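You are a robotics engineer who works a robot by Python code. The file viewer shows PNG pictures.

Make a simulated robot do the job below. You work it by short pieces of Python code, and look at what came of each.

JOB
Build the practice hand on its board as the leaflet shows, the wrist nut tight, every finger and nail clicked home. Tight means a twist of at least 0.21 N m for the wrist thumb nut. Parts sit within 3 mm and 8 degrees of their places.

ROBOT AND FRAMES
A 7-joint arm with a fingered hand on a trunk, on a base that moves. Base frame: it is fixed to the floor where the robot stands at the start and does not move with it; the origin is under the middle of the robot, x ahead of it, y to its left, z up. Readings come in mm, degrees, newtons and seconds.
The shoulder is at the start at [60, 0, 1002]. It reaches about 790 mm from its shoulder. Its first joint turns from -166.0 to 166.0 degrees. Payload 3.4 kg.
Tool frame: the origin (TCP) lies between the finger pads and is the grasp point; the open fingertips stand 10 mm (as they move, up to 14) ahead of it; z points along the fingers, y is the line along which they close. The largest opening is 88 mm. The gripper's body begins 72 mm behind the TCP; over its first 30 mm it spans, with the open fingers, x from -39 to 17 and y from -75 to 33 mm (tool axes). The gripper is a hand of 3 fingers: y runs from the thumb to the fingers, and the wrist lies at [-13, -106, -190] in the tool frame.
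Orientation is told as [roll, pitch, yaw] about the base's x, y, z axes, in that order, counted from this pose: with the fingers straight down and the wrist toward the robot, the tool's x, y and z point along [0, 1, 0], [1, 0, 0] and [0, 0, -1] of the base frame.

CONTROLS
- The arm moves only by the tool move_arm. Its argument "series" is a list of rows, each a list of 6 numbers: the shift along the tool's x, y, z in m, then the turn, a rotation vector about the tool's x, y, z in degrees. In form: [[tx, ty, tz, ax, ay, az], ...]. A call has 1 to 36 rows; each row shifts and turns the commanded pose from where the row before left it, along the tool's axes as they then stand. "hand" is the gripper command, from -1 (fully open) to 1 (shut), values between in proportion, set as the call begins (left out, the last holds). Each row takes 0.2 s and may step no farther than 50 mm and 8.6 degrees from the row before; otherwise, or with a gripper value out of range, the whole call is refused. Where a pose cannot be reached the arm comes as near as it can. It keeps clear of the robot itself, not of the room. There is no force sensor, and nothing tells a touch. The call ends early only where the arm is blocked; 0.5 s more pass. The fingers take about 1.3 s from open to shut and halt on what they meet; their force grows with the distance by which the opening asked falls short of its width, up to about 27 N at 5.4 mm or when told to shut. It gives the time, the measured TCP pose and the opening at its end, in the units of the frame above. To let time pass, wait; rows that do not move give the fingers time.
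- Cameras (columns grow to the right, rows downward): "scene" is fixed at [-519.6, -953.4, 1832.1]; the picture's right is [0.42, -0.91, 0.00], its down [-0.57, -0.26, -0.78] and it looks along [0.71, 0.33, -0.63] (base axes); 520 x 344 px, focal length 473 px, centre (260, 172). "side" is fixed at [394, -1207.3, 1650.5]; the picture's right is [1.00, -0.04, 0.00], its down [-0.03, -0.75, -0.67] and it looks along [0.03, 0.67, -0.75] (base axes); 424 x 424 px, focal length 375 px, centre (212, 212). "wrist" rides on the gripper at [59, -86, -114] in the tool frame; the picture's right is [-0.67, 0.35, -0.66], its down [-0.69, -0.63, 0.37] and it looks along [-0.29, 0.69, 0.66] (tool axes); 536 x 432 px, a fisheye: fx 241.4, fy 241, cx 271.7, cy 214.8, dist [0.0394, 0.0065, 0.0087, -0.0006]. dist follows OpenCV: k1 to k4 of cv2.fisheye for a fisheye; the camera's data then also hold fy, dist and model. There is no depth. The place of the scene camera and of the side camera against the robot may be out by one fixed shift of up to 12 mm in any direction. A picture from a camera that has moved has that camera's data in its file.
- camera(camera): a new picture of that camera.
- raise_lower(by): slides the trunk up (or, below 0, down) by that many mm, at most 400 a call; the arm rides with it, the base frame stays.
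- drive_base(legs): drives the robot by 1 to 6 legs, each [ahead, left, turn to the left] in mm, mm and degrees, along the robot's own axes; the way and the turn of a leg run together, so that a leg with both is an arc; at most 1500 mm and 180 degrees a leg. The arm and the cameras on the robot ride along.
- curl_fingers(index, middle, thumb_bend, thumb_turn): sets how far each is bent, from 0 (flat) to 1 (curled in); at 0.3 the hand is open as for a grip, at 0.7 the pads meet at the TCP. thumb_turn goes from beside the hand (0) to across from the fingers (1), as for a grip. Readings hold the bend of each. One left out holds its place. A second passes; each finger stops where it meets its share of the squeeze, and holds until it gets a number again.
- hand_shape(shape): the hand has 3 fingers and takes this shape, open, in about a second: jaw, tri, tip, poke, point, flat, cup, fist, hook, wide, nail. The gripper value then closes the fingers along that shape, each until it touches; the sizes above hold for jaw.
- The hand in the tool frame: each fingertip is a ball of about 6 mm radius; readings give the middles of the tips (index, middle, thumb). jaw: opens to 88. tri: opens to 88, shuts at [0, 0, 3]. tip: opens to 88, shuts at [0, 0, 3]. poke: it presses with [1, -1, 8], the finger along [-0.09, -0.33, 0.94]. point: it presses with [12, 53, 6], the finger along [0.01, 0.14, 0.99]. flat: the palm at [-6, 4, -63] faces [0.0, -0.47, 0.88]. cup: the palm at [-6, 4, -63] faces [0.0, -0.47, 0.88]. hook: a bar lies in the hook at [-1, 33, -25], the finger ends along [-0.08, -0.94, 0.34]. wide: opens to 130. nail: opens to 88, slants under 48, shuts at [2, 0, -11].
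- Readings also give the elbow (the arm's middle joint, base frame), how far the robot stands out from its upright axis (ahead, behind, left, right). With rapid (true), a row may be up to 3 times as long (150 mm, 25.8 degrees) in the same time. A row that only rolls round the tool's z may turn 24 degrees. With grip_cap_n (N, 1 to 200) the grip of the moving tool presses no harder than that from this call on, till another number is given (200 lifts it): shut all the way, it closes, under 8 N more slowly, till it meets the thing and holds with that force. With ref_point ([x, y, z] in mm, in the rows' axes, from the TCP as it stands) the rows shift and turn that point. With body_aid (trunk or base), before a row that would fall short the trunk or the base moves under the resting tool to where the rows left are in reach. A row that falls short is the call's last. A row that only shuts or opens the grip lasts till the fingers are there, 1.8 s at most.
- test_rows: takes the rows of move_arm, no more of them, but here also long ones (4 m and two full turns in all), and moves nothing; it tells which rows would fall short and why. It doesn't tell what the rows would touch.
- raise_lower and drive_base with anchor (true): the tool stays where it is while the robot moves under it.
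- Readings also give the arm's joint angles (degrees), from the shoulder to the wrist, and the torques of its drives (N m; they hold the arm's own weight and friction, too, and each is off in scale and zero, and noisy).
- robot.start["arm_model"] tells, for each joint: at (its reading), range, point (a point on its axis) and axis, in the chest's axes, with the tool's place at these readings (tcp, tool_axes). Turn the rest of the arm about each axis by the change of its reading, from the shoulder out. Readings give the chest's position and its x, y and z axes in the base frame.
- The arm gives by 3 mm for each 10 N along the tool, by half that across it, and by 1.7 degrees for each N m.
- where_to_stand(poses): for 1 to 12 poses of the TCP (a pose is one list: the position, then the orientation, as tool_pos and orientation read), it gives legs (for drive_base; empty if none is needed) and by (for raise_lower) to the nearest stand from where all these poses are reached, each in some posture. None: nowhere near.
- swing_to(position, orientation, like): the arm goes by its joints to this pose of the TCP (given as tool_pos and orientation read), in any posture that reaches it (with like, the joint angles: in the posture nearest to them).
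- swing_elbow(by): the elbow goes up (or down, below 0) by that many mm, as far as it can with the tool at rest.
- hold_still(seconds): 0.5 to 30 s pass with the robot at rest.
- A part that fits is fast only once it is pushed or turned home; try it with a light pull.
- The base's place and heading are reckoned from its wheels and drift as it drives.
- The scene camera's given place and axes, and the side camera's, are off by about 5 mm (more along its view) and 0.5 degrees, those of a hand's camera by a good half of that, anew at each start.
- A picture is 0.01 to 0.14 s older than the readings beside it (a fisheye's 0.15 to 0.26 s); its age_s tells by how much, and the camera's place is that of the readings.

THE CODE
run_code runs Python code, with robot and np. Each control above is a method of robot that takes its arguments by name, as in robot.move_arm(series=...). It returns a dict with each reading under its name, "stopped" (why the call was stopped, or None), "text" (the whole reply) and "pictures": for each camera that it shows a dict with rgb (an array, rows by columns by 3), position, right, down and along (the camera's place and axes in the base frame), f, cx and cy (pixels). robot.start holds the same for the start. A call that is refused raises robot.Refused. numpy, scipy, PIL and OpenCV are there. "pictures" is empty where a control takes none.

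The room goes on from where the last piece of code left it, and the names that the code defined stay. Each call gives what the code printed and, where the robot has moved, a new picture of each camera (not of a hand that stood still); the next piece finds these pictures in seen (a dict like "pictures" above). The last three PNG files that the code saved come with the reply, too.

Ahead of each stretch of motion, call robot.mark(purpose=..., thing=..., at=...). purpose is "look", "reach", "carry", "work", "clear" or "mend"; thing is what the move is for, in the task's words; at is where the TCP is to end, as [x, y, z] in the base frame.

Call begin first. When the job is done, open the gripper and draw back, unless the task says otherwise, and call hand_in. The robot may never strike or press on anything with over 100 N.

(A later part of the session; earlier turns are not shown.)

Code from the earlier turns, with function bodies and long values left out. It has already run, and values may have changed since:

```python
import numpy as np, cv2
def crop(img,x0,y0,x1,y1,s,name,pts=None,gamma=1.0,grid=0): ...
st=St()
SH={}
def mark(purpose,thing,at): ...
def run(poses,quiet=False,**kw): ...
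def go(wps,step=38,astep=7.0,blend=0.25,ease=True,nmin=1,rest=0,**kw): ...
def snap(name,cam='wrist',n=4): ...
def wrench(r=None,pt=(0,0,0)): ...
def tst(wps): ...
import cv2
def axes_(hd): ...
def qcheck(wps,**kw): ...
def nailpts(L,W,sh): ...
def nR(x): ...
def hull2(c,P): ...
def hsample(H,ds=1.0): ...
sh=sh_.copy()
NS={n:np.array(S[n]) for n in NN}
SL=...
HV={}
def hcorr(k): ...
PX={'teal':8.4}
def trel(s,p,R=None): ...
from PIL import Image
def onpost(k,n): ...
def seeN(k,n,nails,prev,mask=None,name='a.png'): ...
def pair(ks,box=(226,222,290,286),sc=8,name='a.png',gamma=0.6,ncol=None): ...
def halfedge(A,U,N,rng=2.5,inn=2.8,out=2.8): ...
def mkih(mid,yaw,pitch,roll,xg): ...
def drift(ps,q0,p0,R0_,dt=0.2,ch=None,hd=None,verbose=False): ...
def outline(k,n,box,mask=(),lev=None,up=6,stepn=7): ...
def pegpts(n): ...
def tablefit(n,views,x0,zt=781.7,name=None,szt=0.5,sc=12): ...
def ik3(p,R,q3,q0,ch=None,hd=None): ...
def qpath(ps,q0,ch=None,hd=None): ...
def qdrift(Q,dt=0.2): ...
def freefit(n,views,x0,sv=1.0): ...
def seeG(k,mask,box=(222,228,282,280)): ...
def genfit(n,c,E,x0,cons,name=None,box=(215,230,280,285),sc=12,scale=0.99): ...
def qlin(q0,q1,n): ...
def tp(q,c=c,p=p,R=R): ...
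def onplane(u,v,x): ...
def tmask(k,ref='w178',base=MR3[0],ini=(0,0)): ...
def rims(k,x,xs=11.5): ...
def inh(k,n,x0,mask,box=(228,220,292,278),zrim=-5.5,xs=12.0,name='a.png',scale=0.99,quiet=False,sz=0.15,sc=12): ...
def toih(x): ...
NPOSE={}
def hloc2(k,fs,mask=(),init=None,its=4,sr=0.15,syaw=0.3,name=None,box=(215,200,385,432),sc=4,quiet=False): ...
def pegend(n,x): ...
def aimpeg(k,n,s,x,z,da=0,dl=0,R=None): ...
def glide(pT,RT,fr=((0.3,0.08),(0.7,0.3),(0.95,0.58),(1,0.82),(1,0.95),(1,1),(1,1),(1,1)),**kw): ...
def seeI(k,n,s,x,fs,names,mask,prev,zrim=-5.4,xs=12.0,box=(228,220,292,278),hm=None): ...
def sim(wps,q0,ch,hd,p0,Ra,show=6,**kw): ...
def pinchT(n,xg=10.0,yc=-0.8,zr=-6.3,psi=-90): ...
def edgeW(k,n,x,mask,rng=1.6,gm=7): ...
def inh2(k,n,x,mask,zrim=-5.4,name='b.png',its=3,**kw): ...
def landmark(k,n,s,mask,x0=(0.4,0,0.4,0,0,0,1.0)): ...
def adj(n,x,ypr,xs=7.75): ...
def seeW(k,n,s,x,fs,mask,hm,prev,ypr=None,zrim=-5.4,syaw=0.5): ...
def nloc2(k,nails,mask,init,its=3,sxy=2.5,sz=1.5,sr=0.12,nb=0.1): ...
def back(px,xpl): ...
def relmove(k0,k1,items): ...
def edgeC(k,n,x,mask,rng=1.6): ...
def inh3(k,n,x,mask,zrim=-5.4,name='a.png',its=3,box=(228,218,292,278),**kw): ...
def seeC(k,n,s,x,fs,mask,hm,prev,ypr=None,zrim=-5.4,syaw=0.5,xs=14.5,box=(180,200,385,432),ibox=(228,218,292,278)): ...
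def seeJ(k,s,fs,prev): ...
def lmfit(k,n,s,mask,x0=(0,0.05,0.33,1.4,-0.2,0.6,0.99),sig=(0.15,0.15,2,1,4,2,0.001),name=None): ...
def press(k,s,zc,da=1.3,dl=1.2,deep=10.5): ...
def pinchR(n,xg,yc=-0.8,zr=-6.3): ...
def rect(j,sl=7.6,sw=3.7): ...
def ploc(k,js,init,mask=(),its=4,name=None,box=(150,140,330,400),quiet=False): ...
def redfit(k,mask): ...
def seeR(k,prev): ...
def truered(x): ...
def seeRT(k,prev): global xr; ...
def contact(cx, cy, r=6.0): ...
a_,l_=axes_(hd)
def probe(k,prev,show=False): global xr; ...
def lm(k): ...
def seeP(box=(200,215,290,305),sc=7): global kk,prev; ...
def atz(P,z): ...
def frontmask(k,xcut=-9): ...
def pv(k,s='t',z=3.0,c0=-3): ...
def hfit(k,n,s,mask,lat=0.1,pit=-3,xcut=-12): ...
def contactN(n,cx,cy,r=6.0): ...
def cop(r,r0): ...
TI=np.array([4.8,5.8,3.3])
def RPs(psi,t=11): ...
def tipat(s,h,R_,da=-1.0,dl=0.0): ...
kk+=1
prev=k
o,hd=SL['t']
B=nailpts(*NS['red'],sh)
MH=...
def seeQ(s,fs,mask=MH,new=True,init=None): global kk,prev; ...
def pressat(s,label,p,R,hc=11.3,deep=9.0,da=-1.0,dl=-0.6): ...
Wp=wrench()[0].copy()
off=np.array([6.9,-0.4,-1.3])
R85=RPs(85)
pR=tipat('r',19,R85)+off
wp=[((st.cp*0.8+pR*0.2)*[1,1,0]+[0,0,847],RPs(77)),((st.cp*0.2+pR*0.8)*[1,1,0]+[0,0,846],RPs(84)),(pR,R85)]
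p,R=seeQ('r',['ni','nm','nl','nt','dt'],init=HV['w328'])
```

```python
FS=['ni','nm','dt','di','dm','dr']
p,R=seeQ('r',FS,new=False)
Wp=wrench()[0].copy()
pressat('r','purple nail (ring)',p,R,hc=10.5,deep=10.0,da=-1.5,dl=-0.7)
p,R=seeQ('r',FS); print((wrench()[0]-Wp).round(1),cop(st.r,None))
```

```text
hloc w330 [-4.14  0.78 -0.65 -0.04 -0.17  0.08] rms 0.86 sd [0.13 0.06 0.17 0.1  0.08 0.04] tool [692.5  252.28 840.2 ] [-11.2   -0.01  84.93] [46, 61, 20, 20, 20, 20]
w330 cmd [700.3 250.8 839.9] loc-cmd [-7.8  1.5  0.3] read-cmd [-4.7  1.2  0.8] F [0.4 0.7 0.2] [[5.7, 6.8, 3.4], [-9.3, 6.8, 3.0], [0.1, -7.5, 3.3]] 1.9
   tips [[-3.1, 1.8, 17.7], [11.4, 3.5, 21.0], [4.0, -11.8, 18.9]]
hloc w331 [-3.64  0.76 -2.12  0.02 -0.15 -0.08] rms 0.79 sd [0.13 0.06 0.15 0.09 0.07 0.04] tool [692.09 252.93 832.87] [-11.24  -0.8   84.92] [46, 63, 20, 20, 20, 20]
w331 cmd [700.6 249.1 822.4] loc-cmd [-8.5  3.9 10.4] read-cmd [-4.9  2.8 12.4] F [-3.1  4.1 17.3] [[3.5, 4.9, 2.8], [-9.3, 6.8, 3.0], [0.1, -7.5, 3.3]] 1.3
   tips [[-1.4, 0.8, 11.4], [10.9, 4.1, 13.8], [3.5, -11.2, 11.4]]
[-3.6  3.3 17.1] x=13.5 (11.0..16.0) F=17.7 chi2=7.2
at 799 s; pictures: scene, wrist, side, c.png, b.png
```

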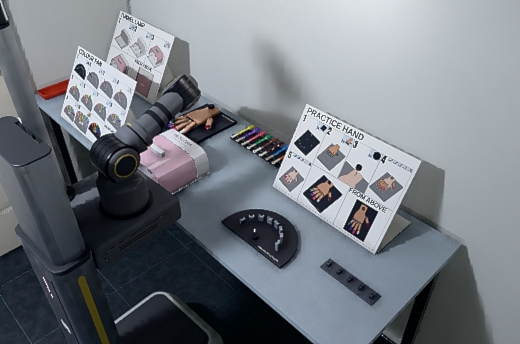

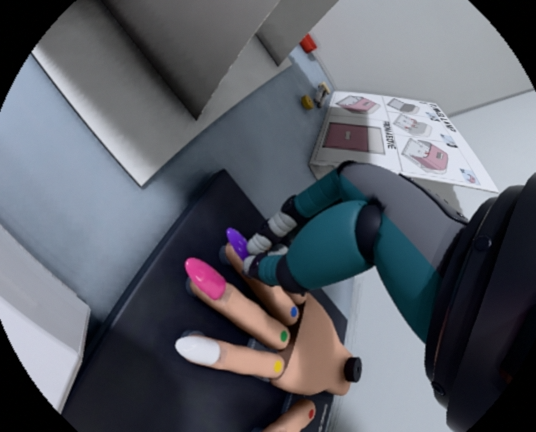

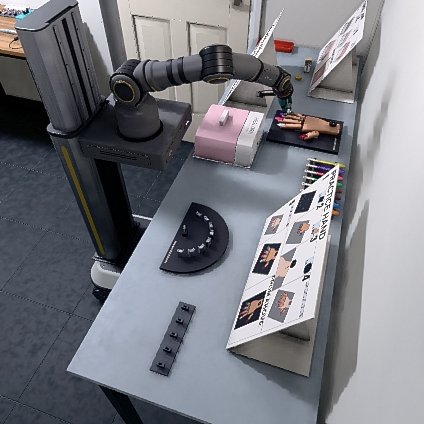

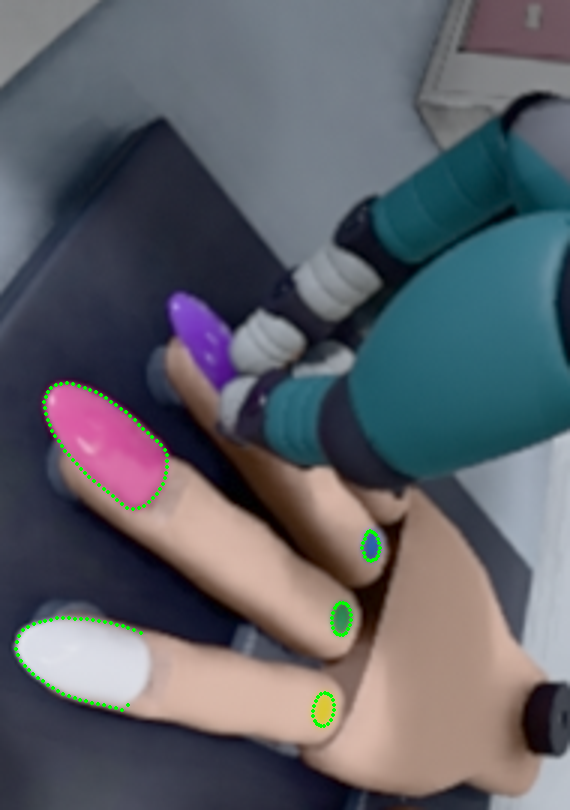

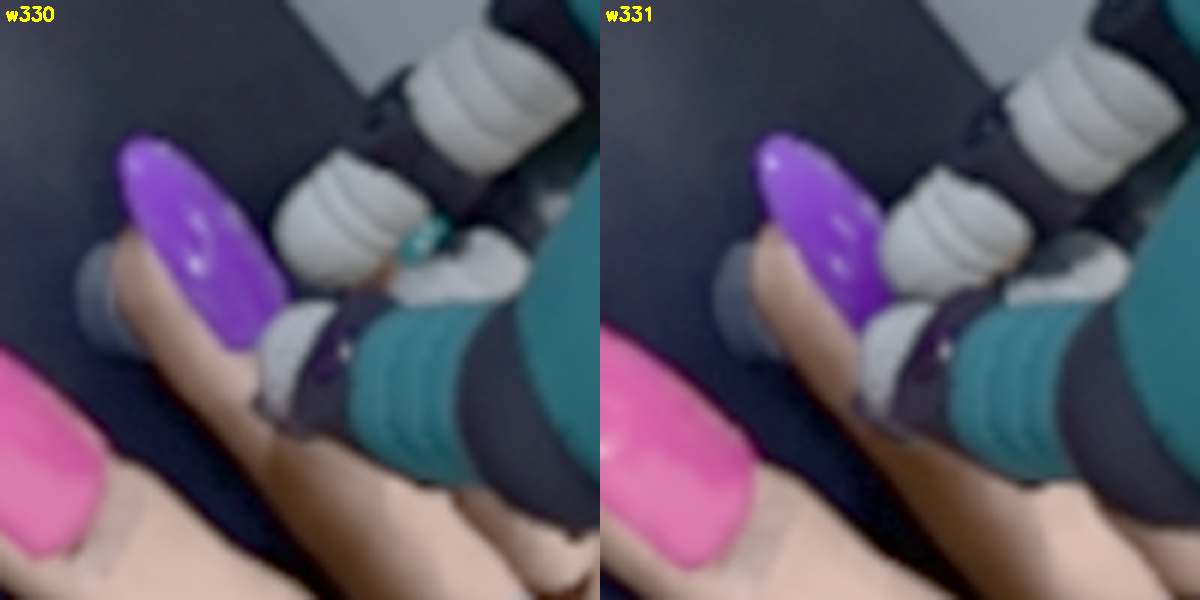

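```python
off=np.array([7.8,-1.8,-0.4]); R82=RPs(82); pL=tipat('l',17.5,R82,da=-1.2,dl=-0.7)+off
mark('clear','purple nail (ring)',st.cp+[0,0,19])
run([(st.cp+[0,0,z],st.cR) for z in (5,12,19)],quiet=True)
mark('reach','teal nail (little finger)',pL)
wp=[((st.cp*0.5+pL*0.5)*[1,1,0]+[0,0,846],RPs(83.5)),(pL,R82)]
print(qcheck(wp+[(pL-[0,0,8],R82)],step=12)[0])
go(wp,step=12,quiet=True,rest=3)
FS=['ni','nm','nr','di','dm','dr']
p,R=seeQ('l',FS,init=HV['w330']); print(st.q)
```

```text
min clearance 39 ('cam', 'lamp') at [703.0, 252.0, 842.0] | end 45 ('cam', 'lamp') ik err 0.0 q [ -4.  72.  51.  70. -46.  25. -33.] elbow [ 523.  -62. 1144.]
hloc w332 [-5.11  0.49 -0.91 -0.14  0.12  0.03] rms 0.9 sd [0.07 0.05 0.11 0.11 0.07 0.04] tool [719.02 275.49 840.02] [-11.06  -0.09  82.39] [65, 75, 58, 20, 20, 20]
w332 cmd [725.8 274.7 839.3] loc-cmd [-6.8  0.8  0.7] read-cmd [-3.3  0.3  0.6] F [ 0.8  0.4 -0. ] [[4.7, 7.2, 3.4], [-9.3, 6.8, 3.0], [0.1, -7.5, 3.3]] 3.0
   tips [[-0.2, 0.2, 17.7], [13.0, 3.7, 20.8], [8.3, -12.6, 18.7]]
[ -3.5  70.5  51.9  71.5 -45.6  25.4 -33. ]
at 802 s; pictures: scene, wrist, side, c.png, b.png
```

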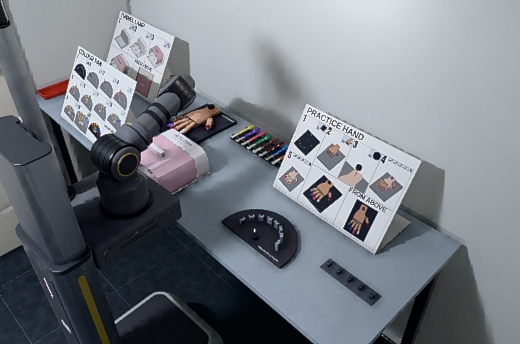

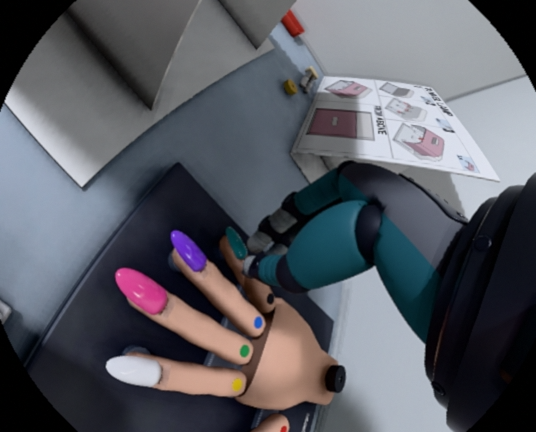

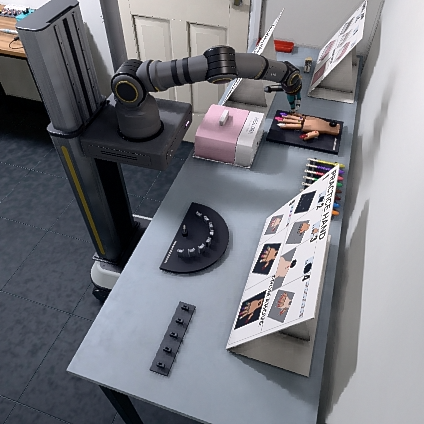

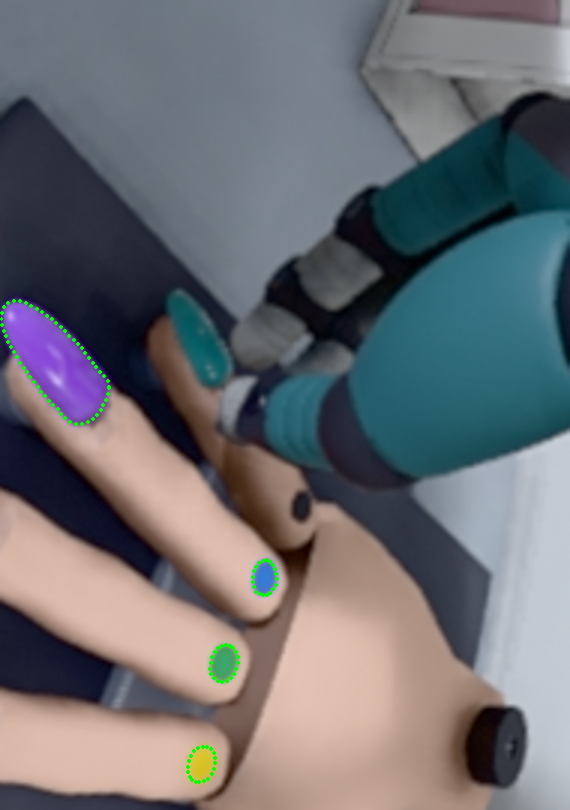

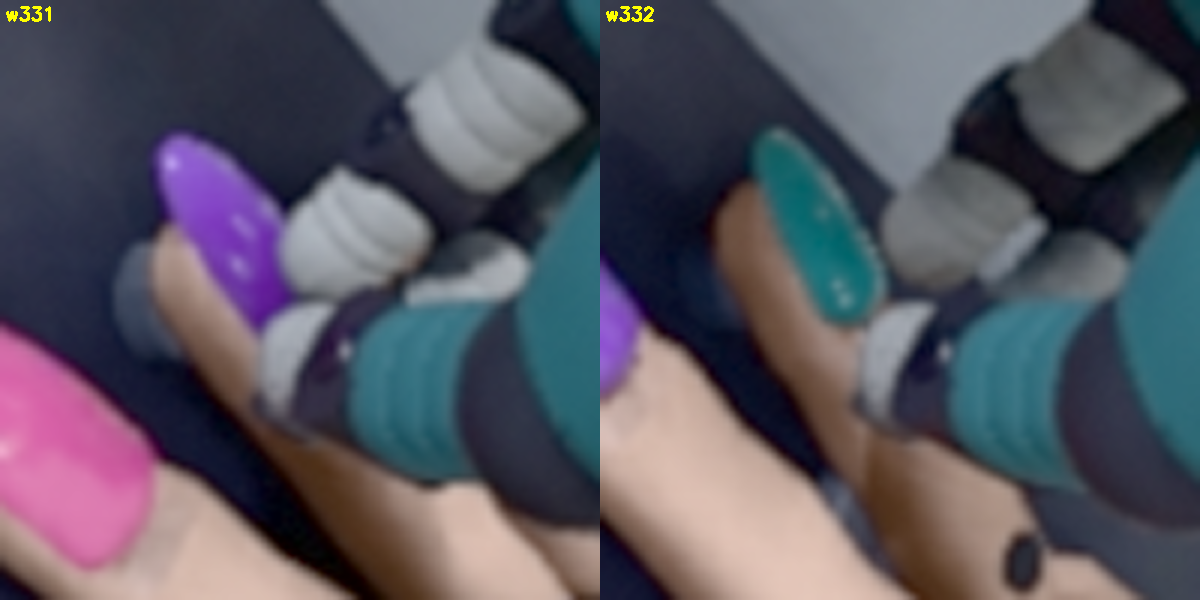

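```python
Wp=wrench()[0].copy()
pressat('l','teal nail (little finger)',p,R,hc=10.2,deep=10.0,da=-1.5,dl=-1.1)
p,R=seeQ('l',FS); print((wrench()[0]-Wp).round(1),cop(st.r,None))
```

```text
hloc w333 [-5.05  0.71 -0.43  0.01  0.12  0.09] rms 0.98 sd [0.07 0.04 0.1  0.1  0.07 0.04] tool [715.79 278.   832.36] [-10.92  -0.65  82.37] [67, 79, 60, 20, 20, 20]
w333 cmd [724.4 275.4 821.7] loc-cmd [-8.6  2.6 10.6] read-cmd [-3.8  1.9 10.8] F [-1.1  1.1 16. ] [[5.0, 3.5, 2.1], [-9.3, 6.8, 3.0], [0.1, -7.5, 3.3]] 3.3
   tips [[-3.6, -2.5, 11.3], [9.0, 4.7, 13.2], [4.3, -11.6, 11.0]]
[-1.9  0.7 16.1] x=7.0 (4.0..10.5) F=16.0 chi2=3.8
at 805 s; pictures: scene, wrist, side, c.png, b.png
```

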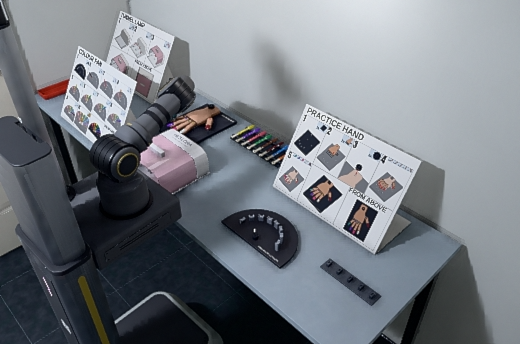

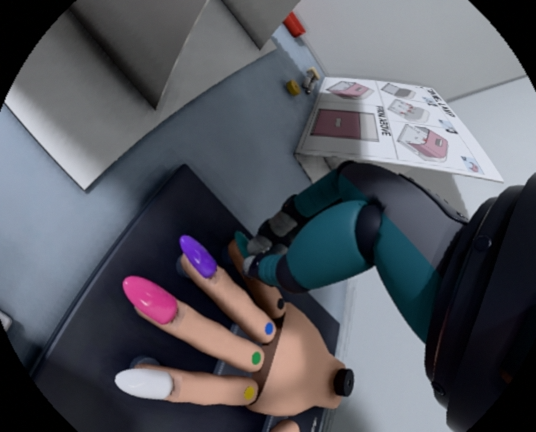

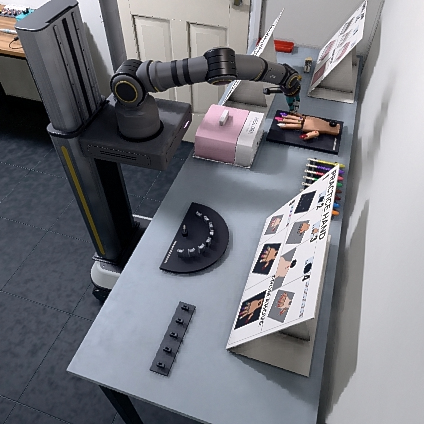

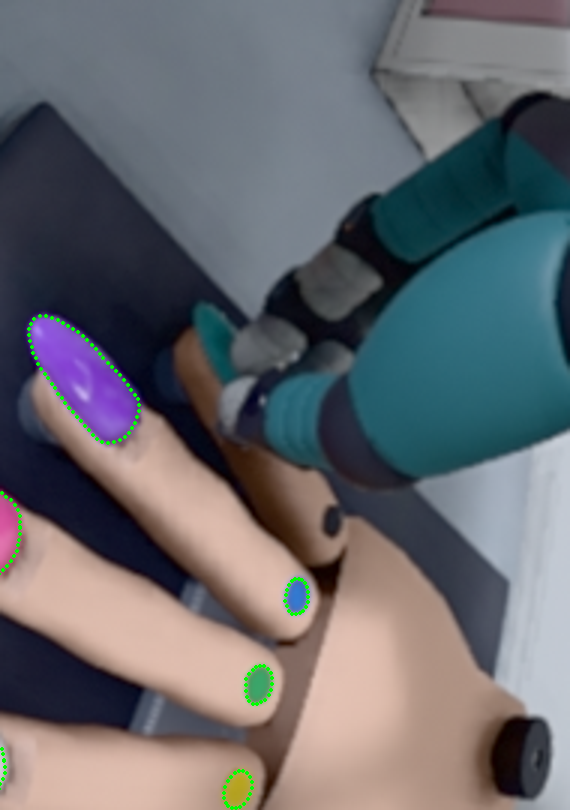

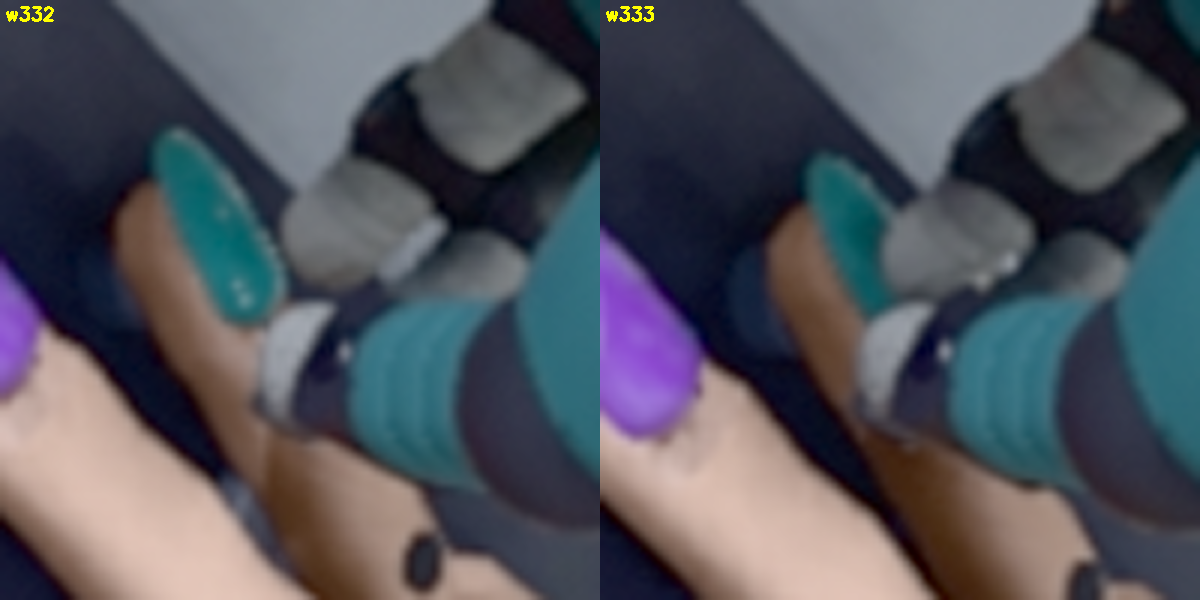

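```python
pE=np.array([735,215,905.]); RE=RPs(84,4)
mark('clear','teal nail (little finger)',pE)
run([(st.cp+[0,0,z],st.cR) for z in (5,12,20)],quiet=True)
wp=[(st.cp+[2,-4,22],st.cR.copy()),(pE,RE)]
print(qcheck(wp,step=22)[0])
go(wp,step=22,quiet=True,rest=2,hand=-1)
k='w%d'%kk; kk+=1; snap(k); print(st.r['fingertips'],st.r['width'],st.r['stopped'])
HV[k]=HV['w333'].copy(); prev=k
crop(SH[k]['rgb']*1.0,100,150,360,432,3,'a.png',gamma=0.7,grid=20)
```

```text
min clearance 59 ('cam', 'lamp') at [725.0, 273.0, 849.0] | end 112 ('cam', 'lamp') ik err 0.0 q [ 10.  69.  65.  72. -39.  42. -43.] elbow [ 522. -119. 1163.]
[[5.9, 49.1, 2.4], [-10.0, 49.2, 3.7], [1.3, -49.7, 0.9]] 80.9 None
at 808 s; pictures: scene, wrist, side, a.png
```

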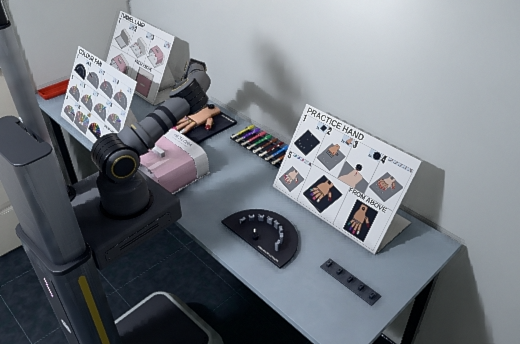

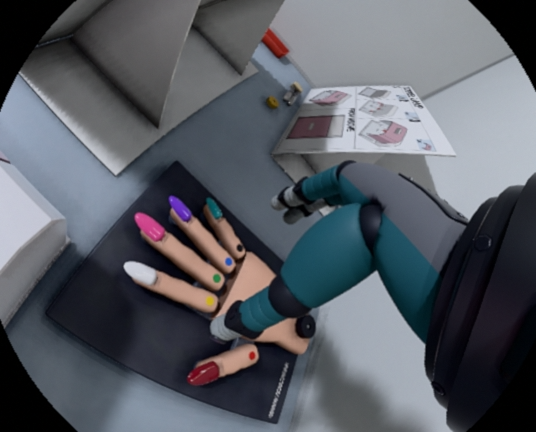

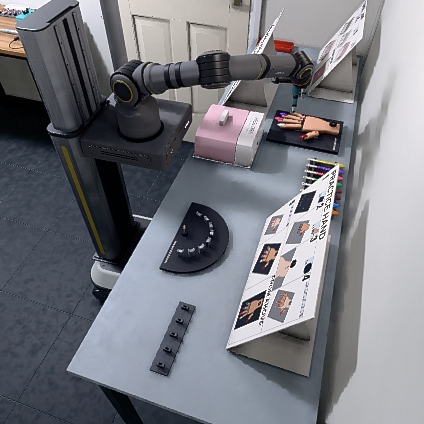

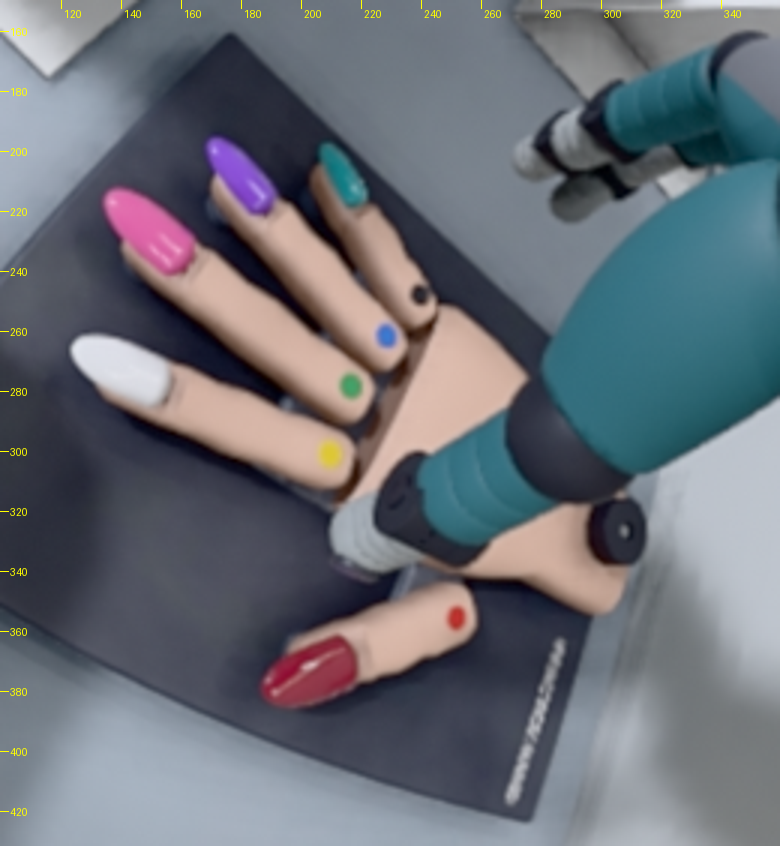

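```python
k='w%d'%kk; kk+=1; snap(k)
p,R=hloc2(k,['di','dm','dr','dt','ni','nm','nr','nt'],init=HV['w333'],syaw=0.5); prev=k
for n,s in (('white','i'),('pink','m'),('purple','r'),('teal','l'),('red','t')):
    lmfit(k,n,s,[],x0=(0.3,0,0.3,0,0,0,0.99),sig=(1,0.25,3,4,3,2,0.01))
for kx in ('w332','w328'): lmfit(kx,'teal','l',MH,x0=(0.3,0,0.3,0,0,0,0.99),sig=(1,0.25,3,4,3,2,0.01))
sc_=robot.camera(camera='scene')['pictures']['scene']['rgb']; sd_=robot.camera(camera='side')['pictures']['side']['rgb']
s0=robot.start['pictures']['scene']['rgb']; d0=robot.start['pictures']['side']['rgb']
up=lambda im,f:cv2.resize(np.uint8(im),None,fx=f,fy=f,interpolation=cv2.INTER_CUBIC)
Image.fromarray(np.vstack([up(s0[0:330,20:480],2),up(sc_[0:330,20:480],2)])).save('a.png')
Image.fromarray(np.hstack([up(d0[0:400,130:390],2.5),up(sd_[0:400,130:390],2.5)])).save('b.png')
Image.fromarray(up(sc_[98:258,268:412],7)).save('c.png')
```

```text
hloc w335 [-5.47  1.85 -1.41 -0.15 -0.42 -0.17] rms 1.06 sd [0.23 0.19 0.16 0.11 0.15 0.06] tool [729.   215.27 904.59] [-4.25 -0.06 84.07] [20, 20, 20, 20, 42, 45, 36, 45]
w335 white [-0.2  -0.67  0.52  1.15 17.49 -8.66  1.04] rms 1.96 81
w335 pink [-0.12  0.06  0.55 -1.02 -1.59 -2.86  0.98] rms 0.35 89
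w335 purple [-0.21  0.07  0.61 -0.35 -3.24  0.4   0.98] rms 0.36 72
w335 teal [-0.03  0.06  0.63  0.03 -2.59  3.1   0.97] rms 0.47 55
w335 red [ 0.02 -0.02 -0.1  -2.53  4.75  0.82  0.99] rms 0.51 86
w332 teal [-0.04  0.09  0.49  1.7  -0.24  1.73  0.98] rms 0.53 67
w328 teal [0.2  0.07 0.6  8.32 1.98 0.77 0.97] rms 0.68 55
at 812 s; pictures: a.png, b.png, c.png
```

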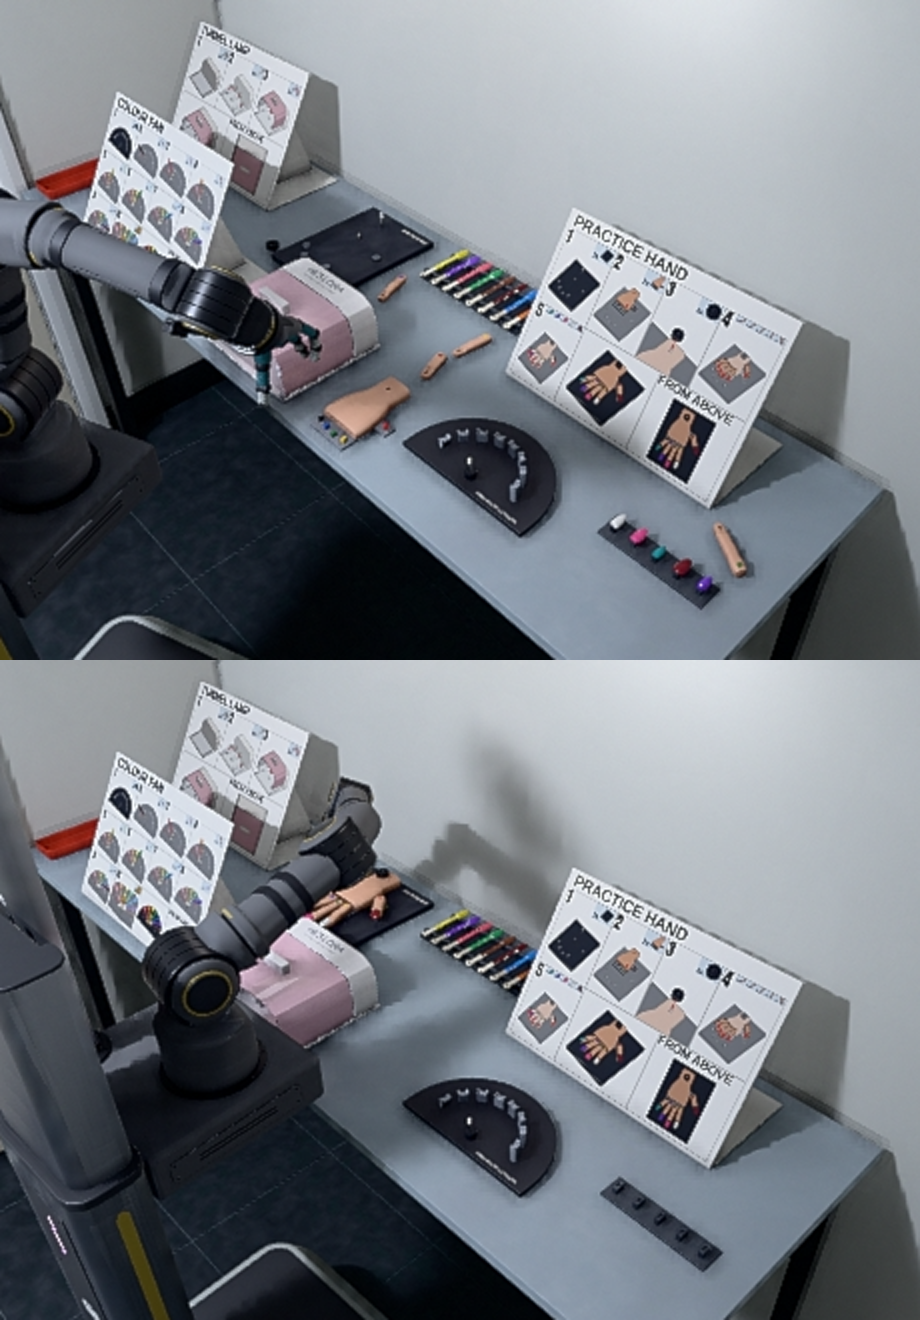

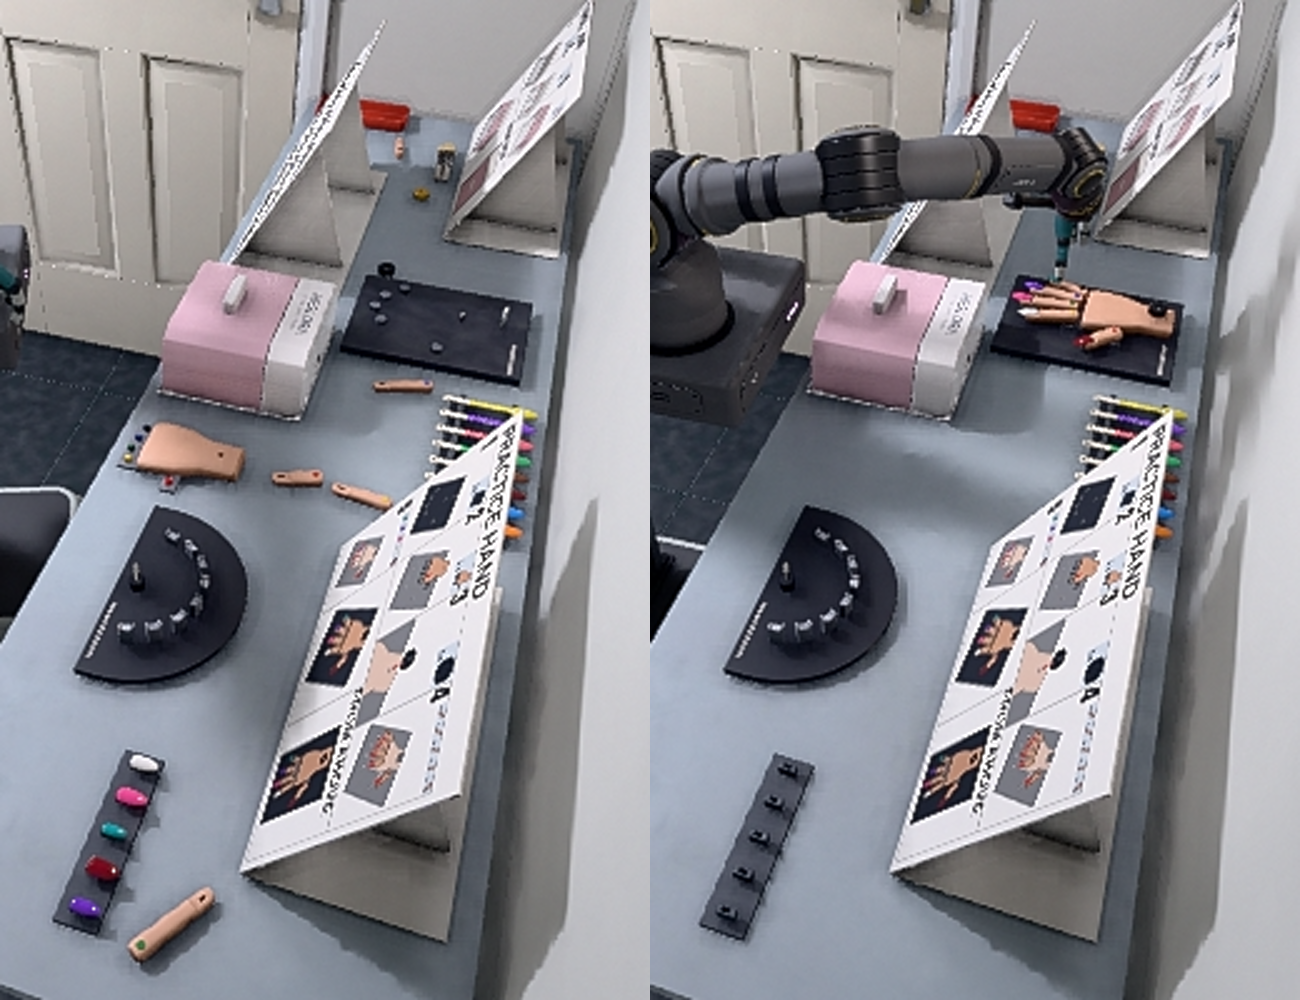

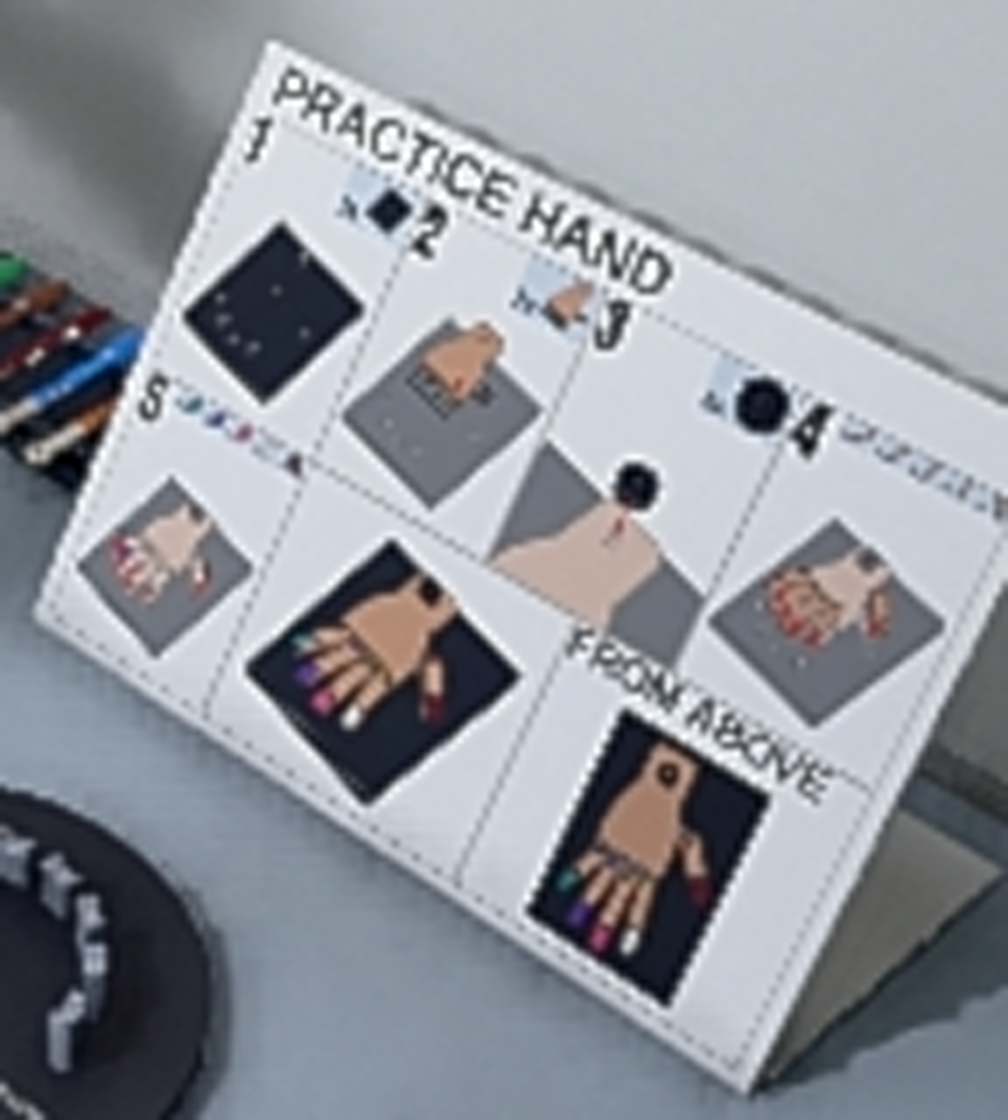

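```python
o,hd=SL['i']; a,l=axes_(hd); B=nailpts(*NS['white'],sh)
Pn=(B*0.99-[PX['white'],0,0])@nR([0,0,0,hd+180,0,0]).T+o+[0,0,0.4]
ims=[]
for kx in ('w335','w333','w330'):
    c=hcorr(kx); U=hsample(hull2(c,Pn),1.5)[0]; m=U.mean(0).astype(int); x0,y0=m[0]-36,m[1]-26; sc=7
    im=cv2.resize((255*(c['rgb'][y0:y0+52,x0:x0+72]/255.)**0.9).astype(np.uint8),None,fx=sc,fy=sc,interpolation=cv2.INTER_CUBIC)
    for q in U: cv2.circle(im,(int((q[0]-x0+0.5)*sc),int((q[1]-y0+0.5)*sc)),1,(0,255,0),-1)
    ims.append(im)
Image.fromarray(np.hstack(ims)).save('a.png')
for kx in ('w333','w332','w330'): lmfit(kx,'white','i',[],x0=(0.3,0,0.3,0,0,0,0.99),sig=(1,0.25,3,4,3,2,0.01))
pF=np.array([690,70,965.]); wp=[(pF,RPs(70,0))]
print(qcheck(wp,step=30)[0]); tst(wp)
```

```text
w333 white [-0.19  0.06  0.64  1.46  3.72  8.54  1.  ] rms 1.02 131
w332 white [-0.39 -0.04  0.93  0.17  4.21  4.83  0.99] rms 0.73 127
w330 white [-2.28  0.18  4.7   1.12  4.85 -0.33  1.02] rms 1.36 95
min clearance 114 ('cam', 'lamp') at [732.0, 206.0, 909.0] | end 140 ('hand', 'lamp') ik err 0.0 q [ 46.  51.  76. 104. -31.  38. -37.] elbow [ 442. -235. 1241.]
every row is in reach
at 814 s; pictures: scene, wrist, side, a.png
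```

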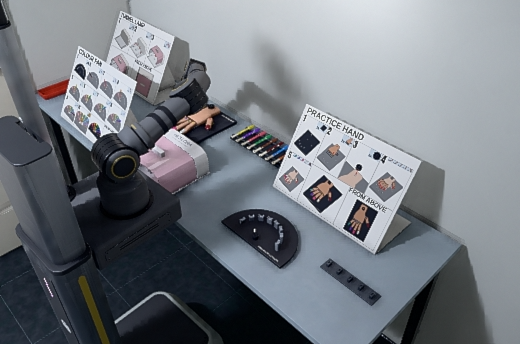

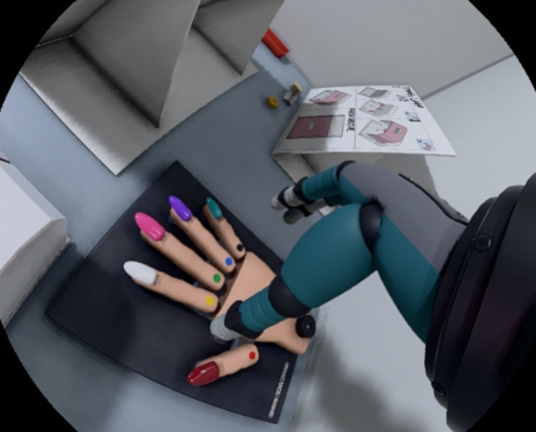

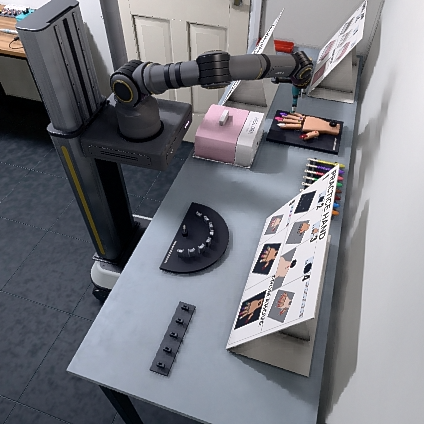

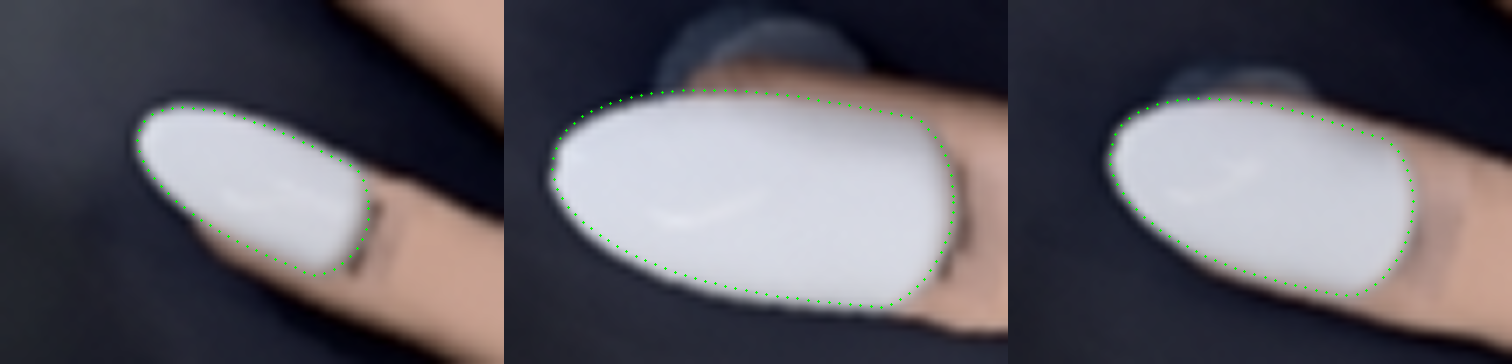

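```python
mark('clear','practice hand',pF)
go(wp,step=30,quiet=True,rest=1,hand=-1)
print(st.r['stopped'],st.p,st.r['width'],wrench()[0].round(1))
sd_=robot.camera(camera='side')['pictures']['side']['rgb']
Image.fromarray(up(sd_[90:170,255:360],9)).save('a.png')
```

```text
None [687.37  69.16 964.75] 80.9 [-1.8 -0.5  0.3]
at 816 s; pictures: scene, wrist, side, a.png
```

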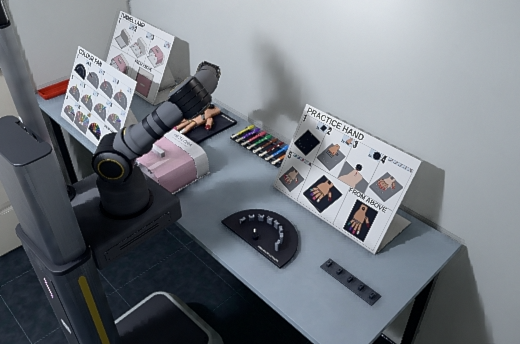

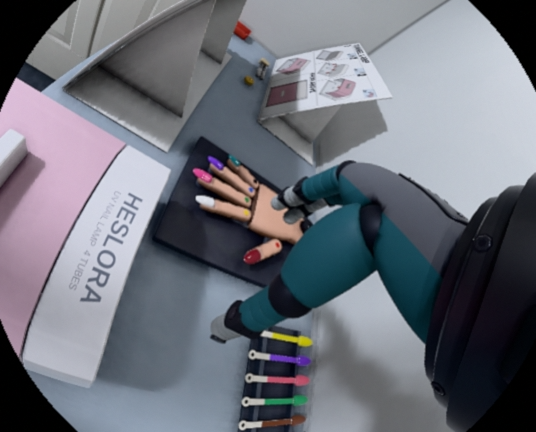

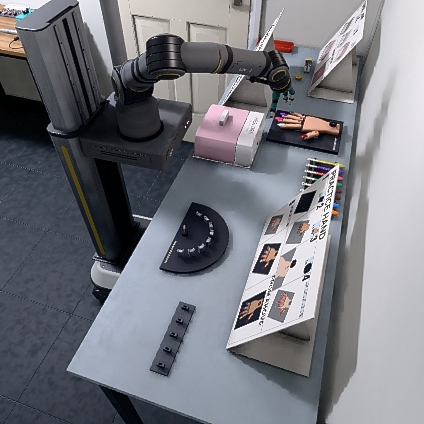

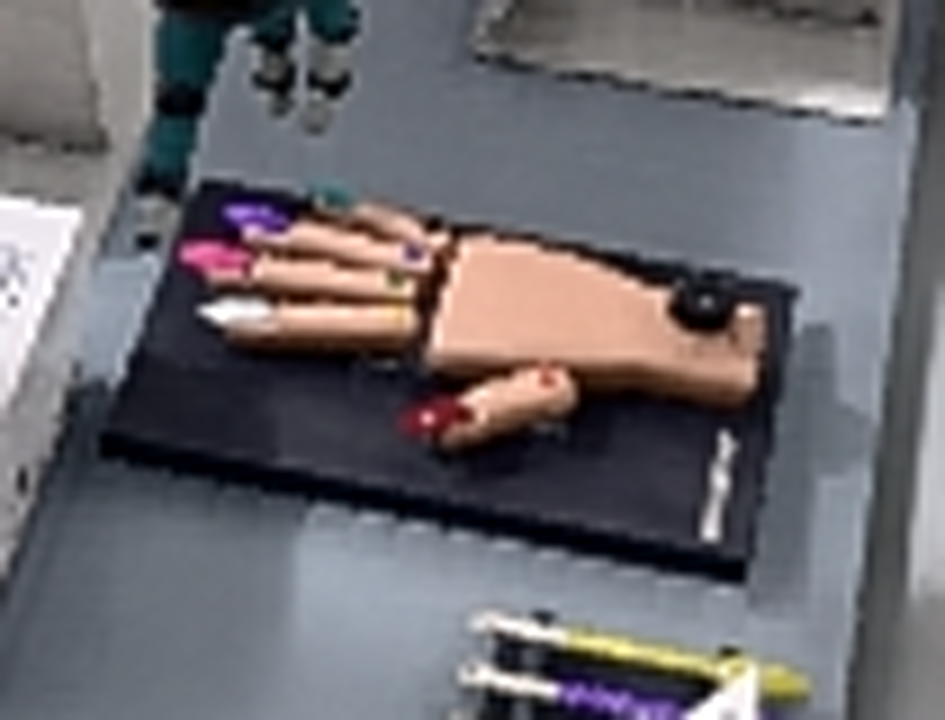

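Request:
hand_in()

```text
Handed in.
```

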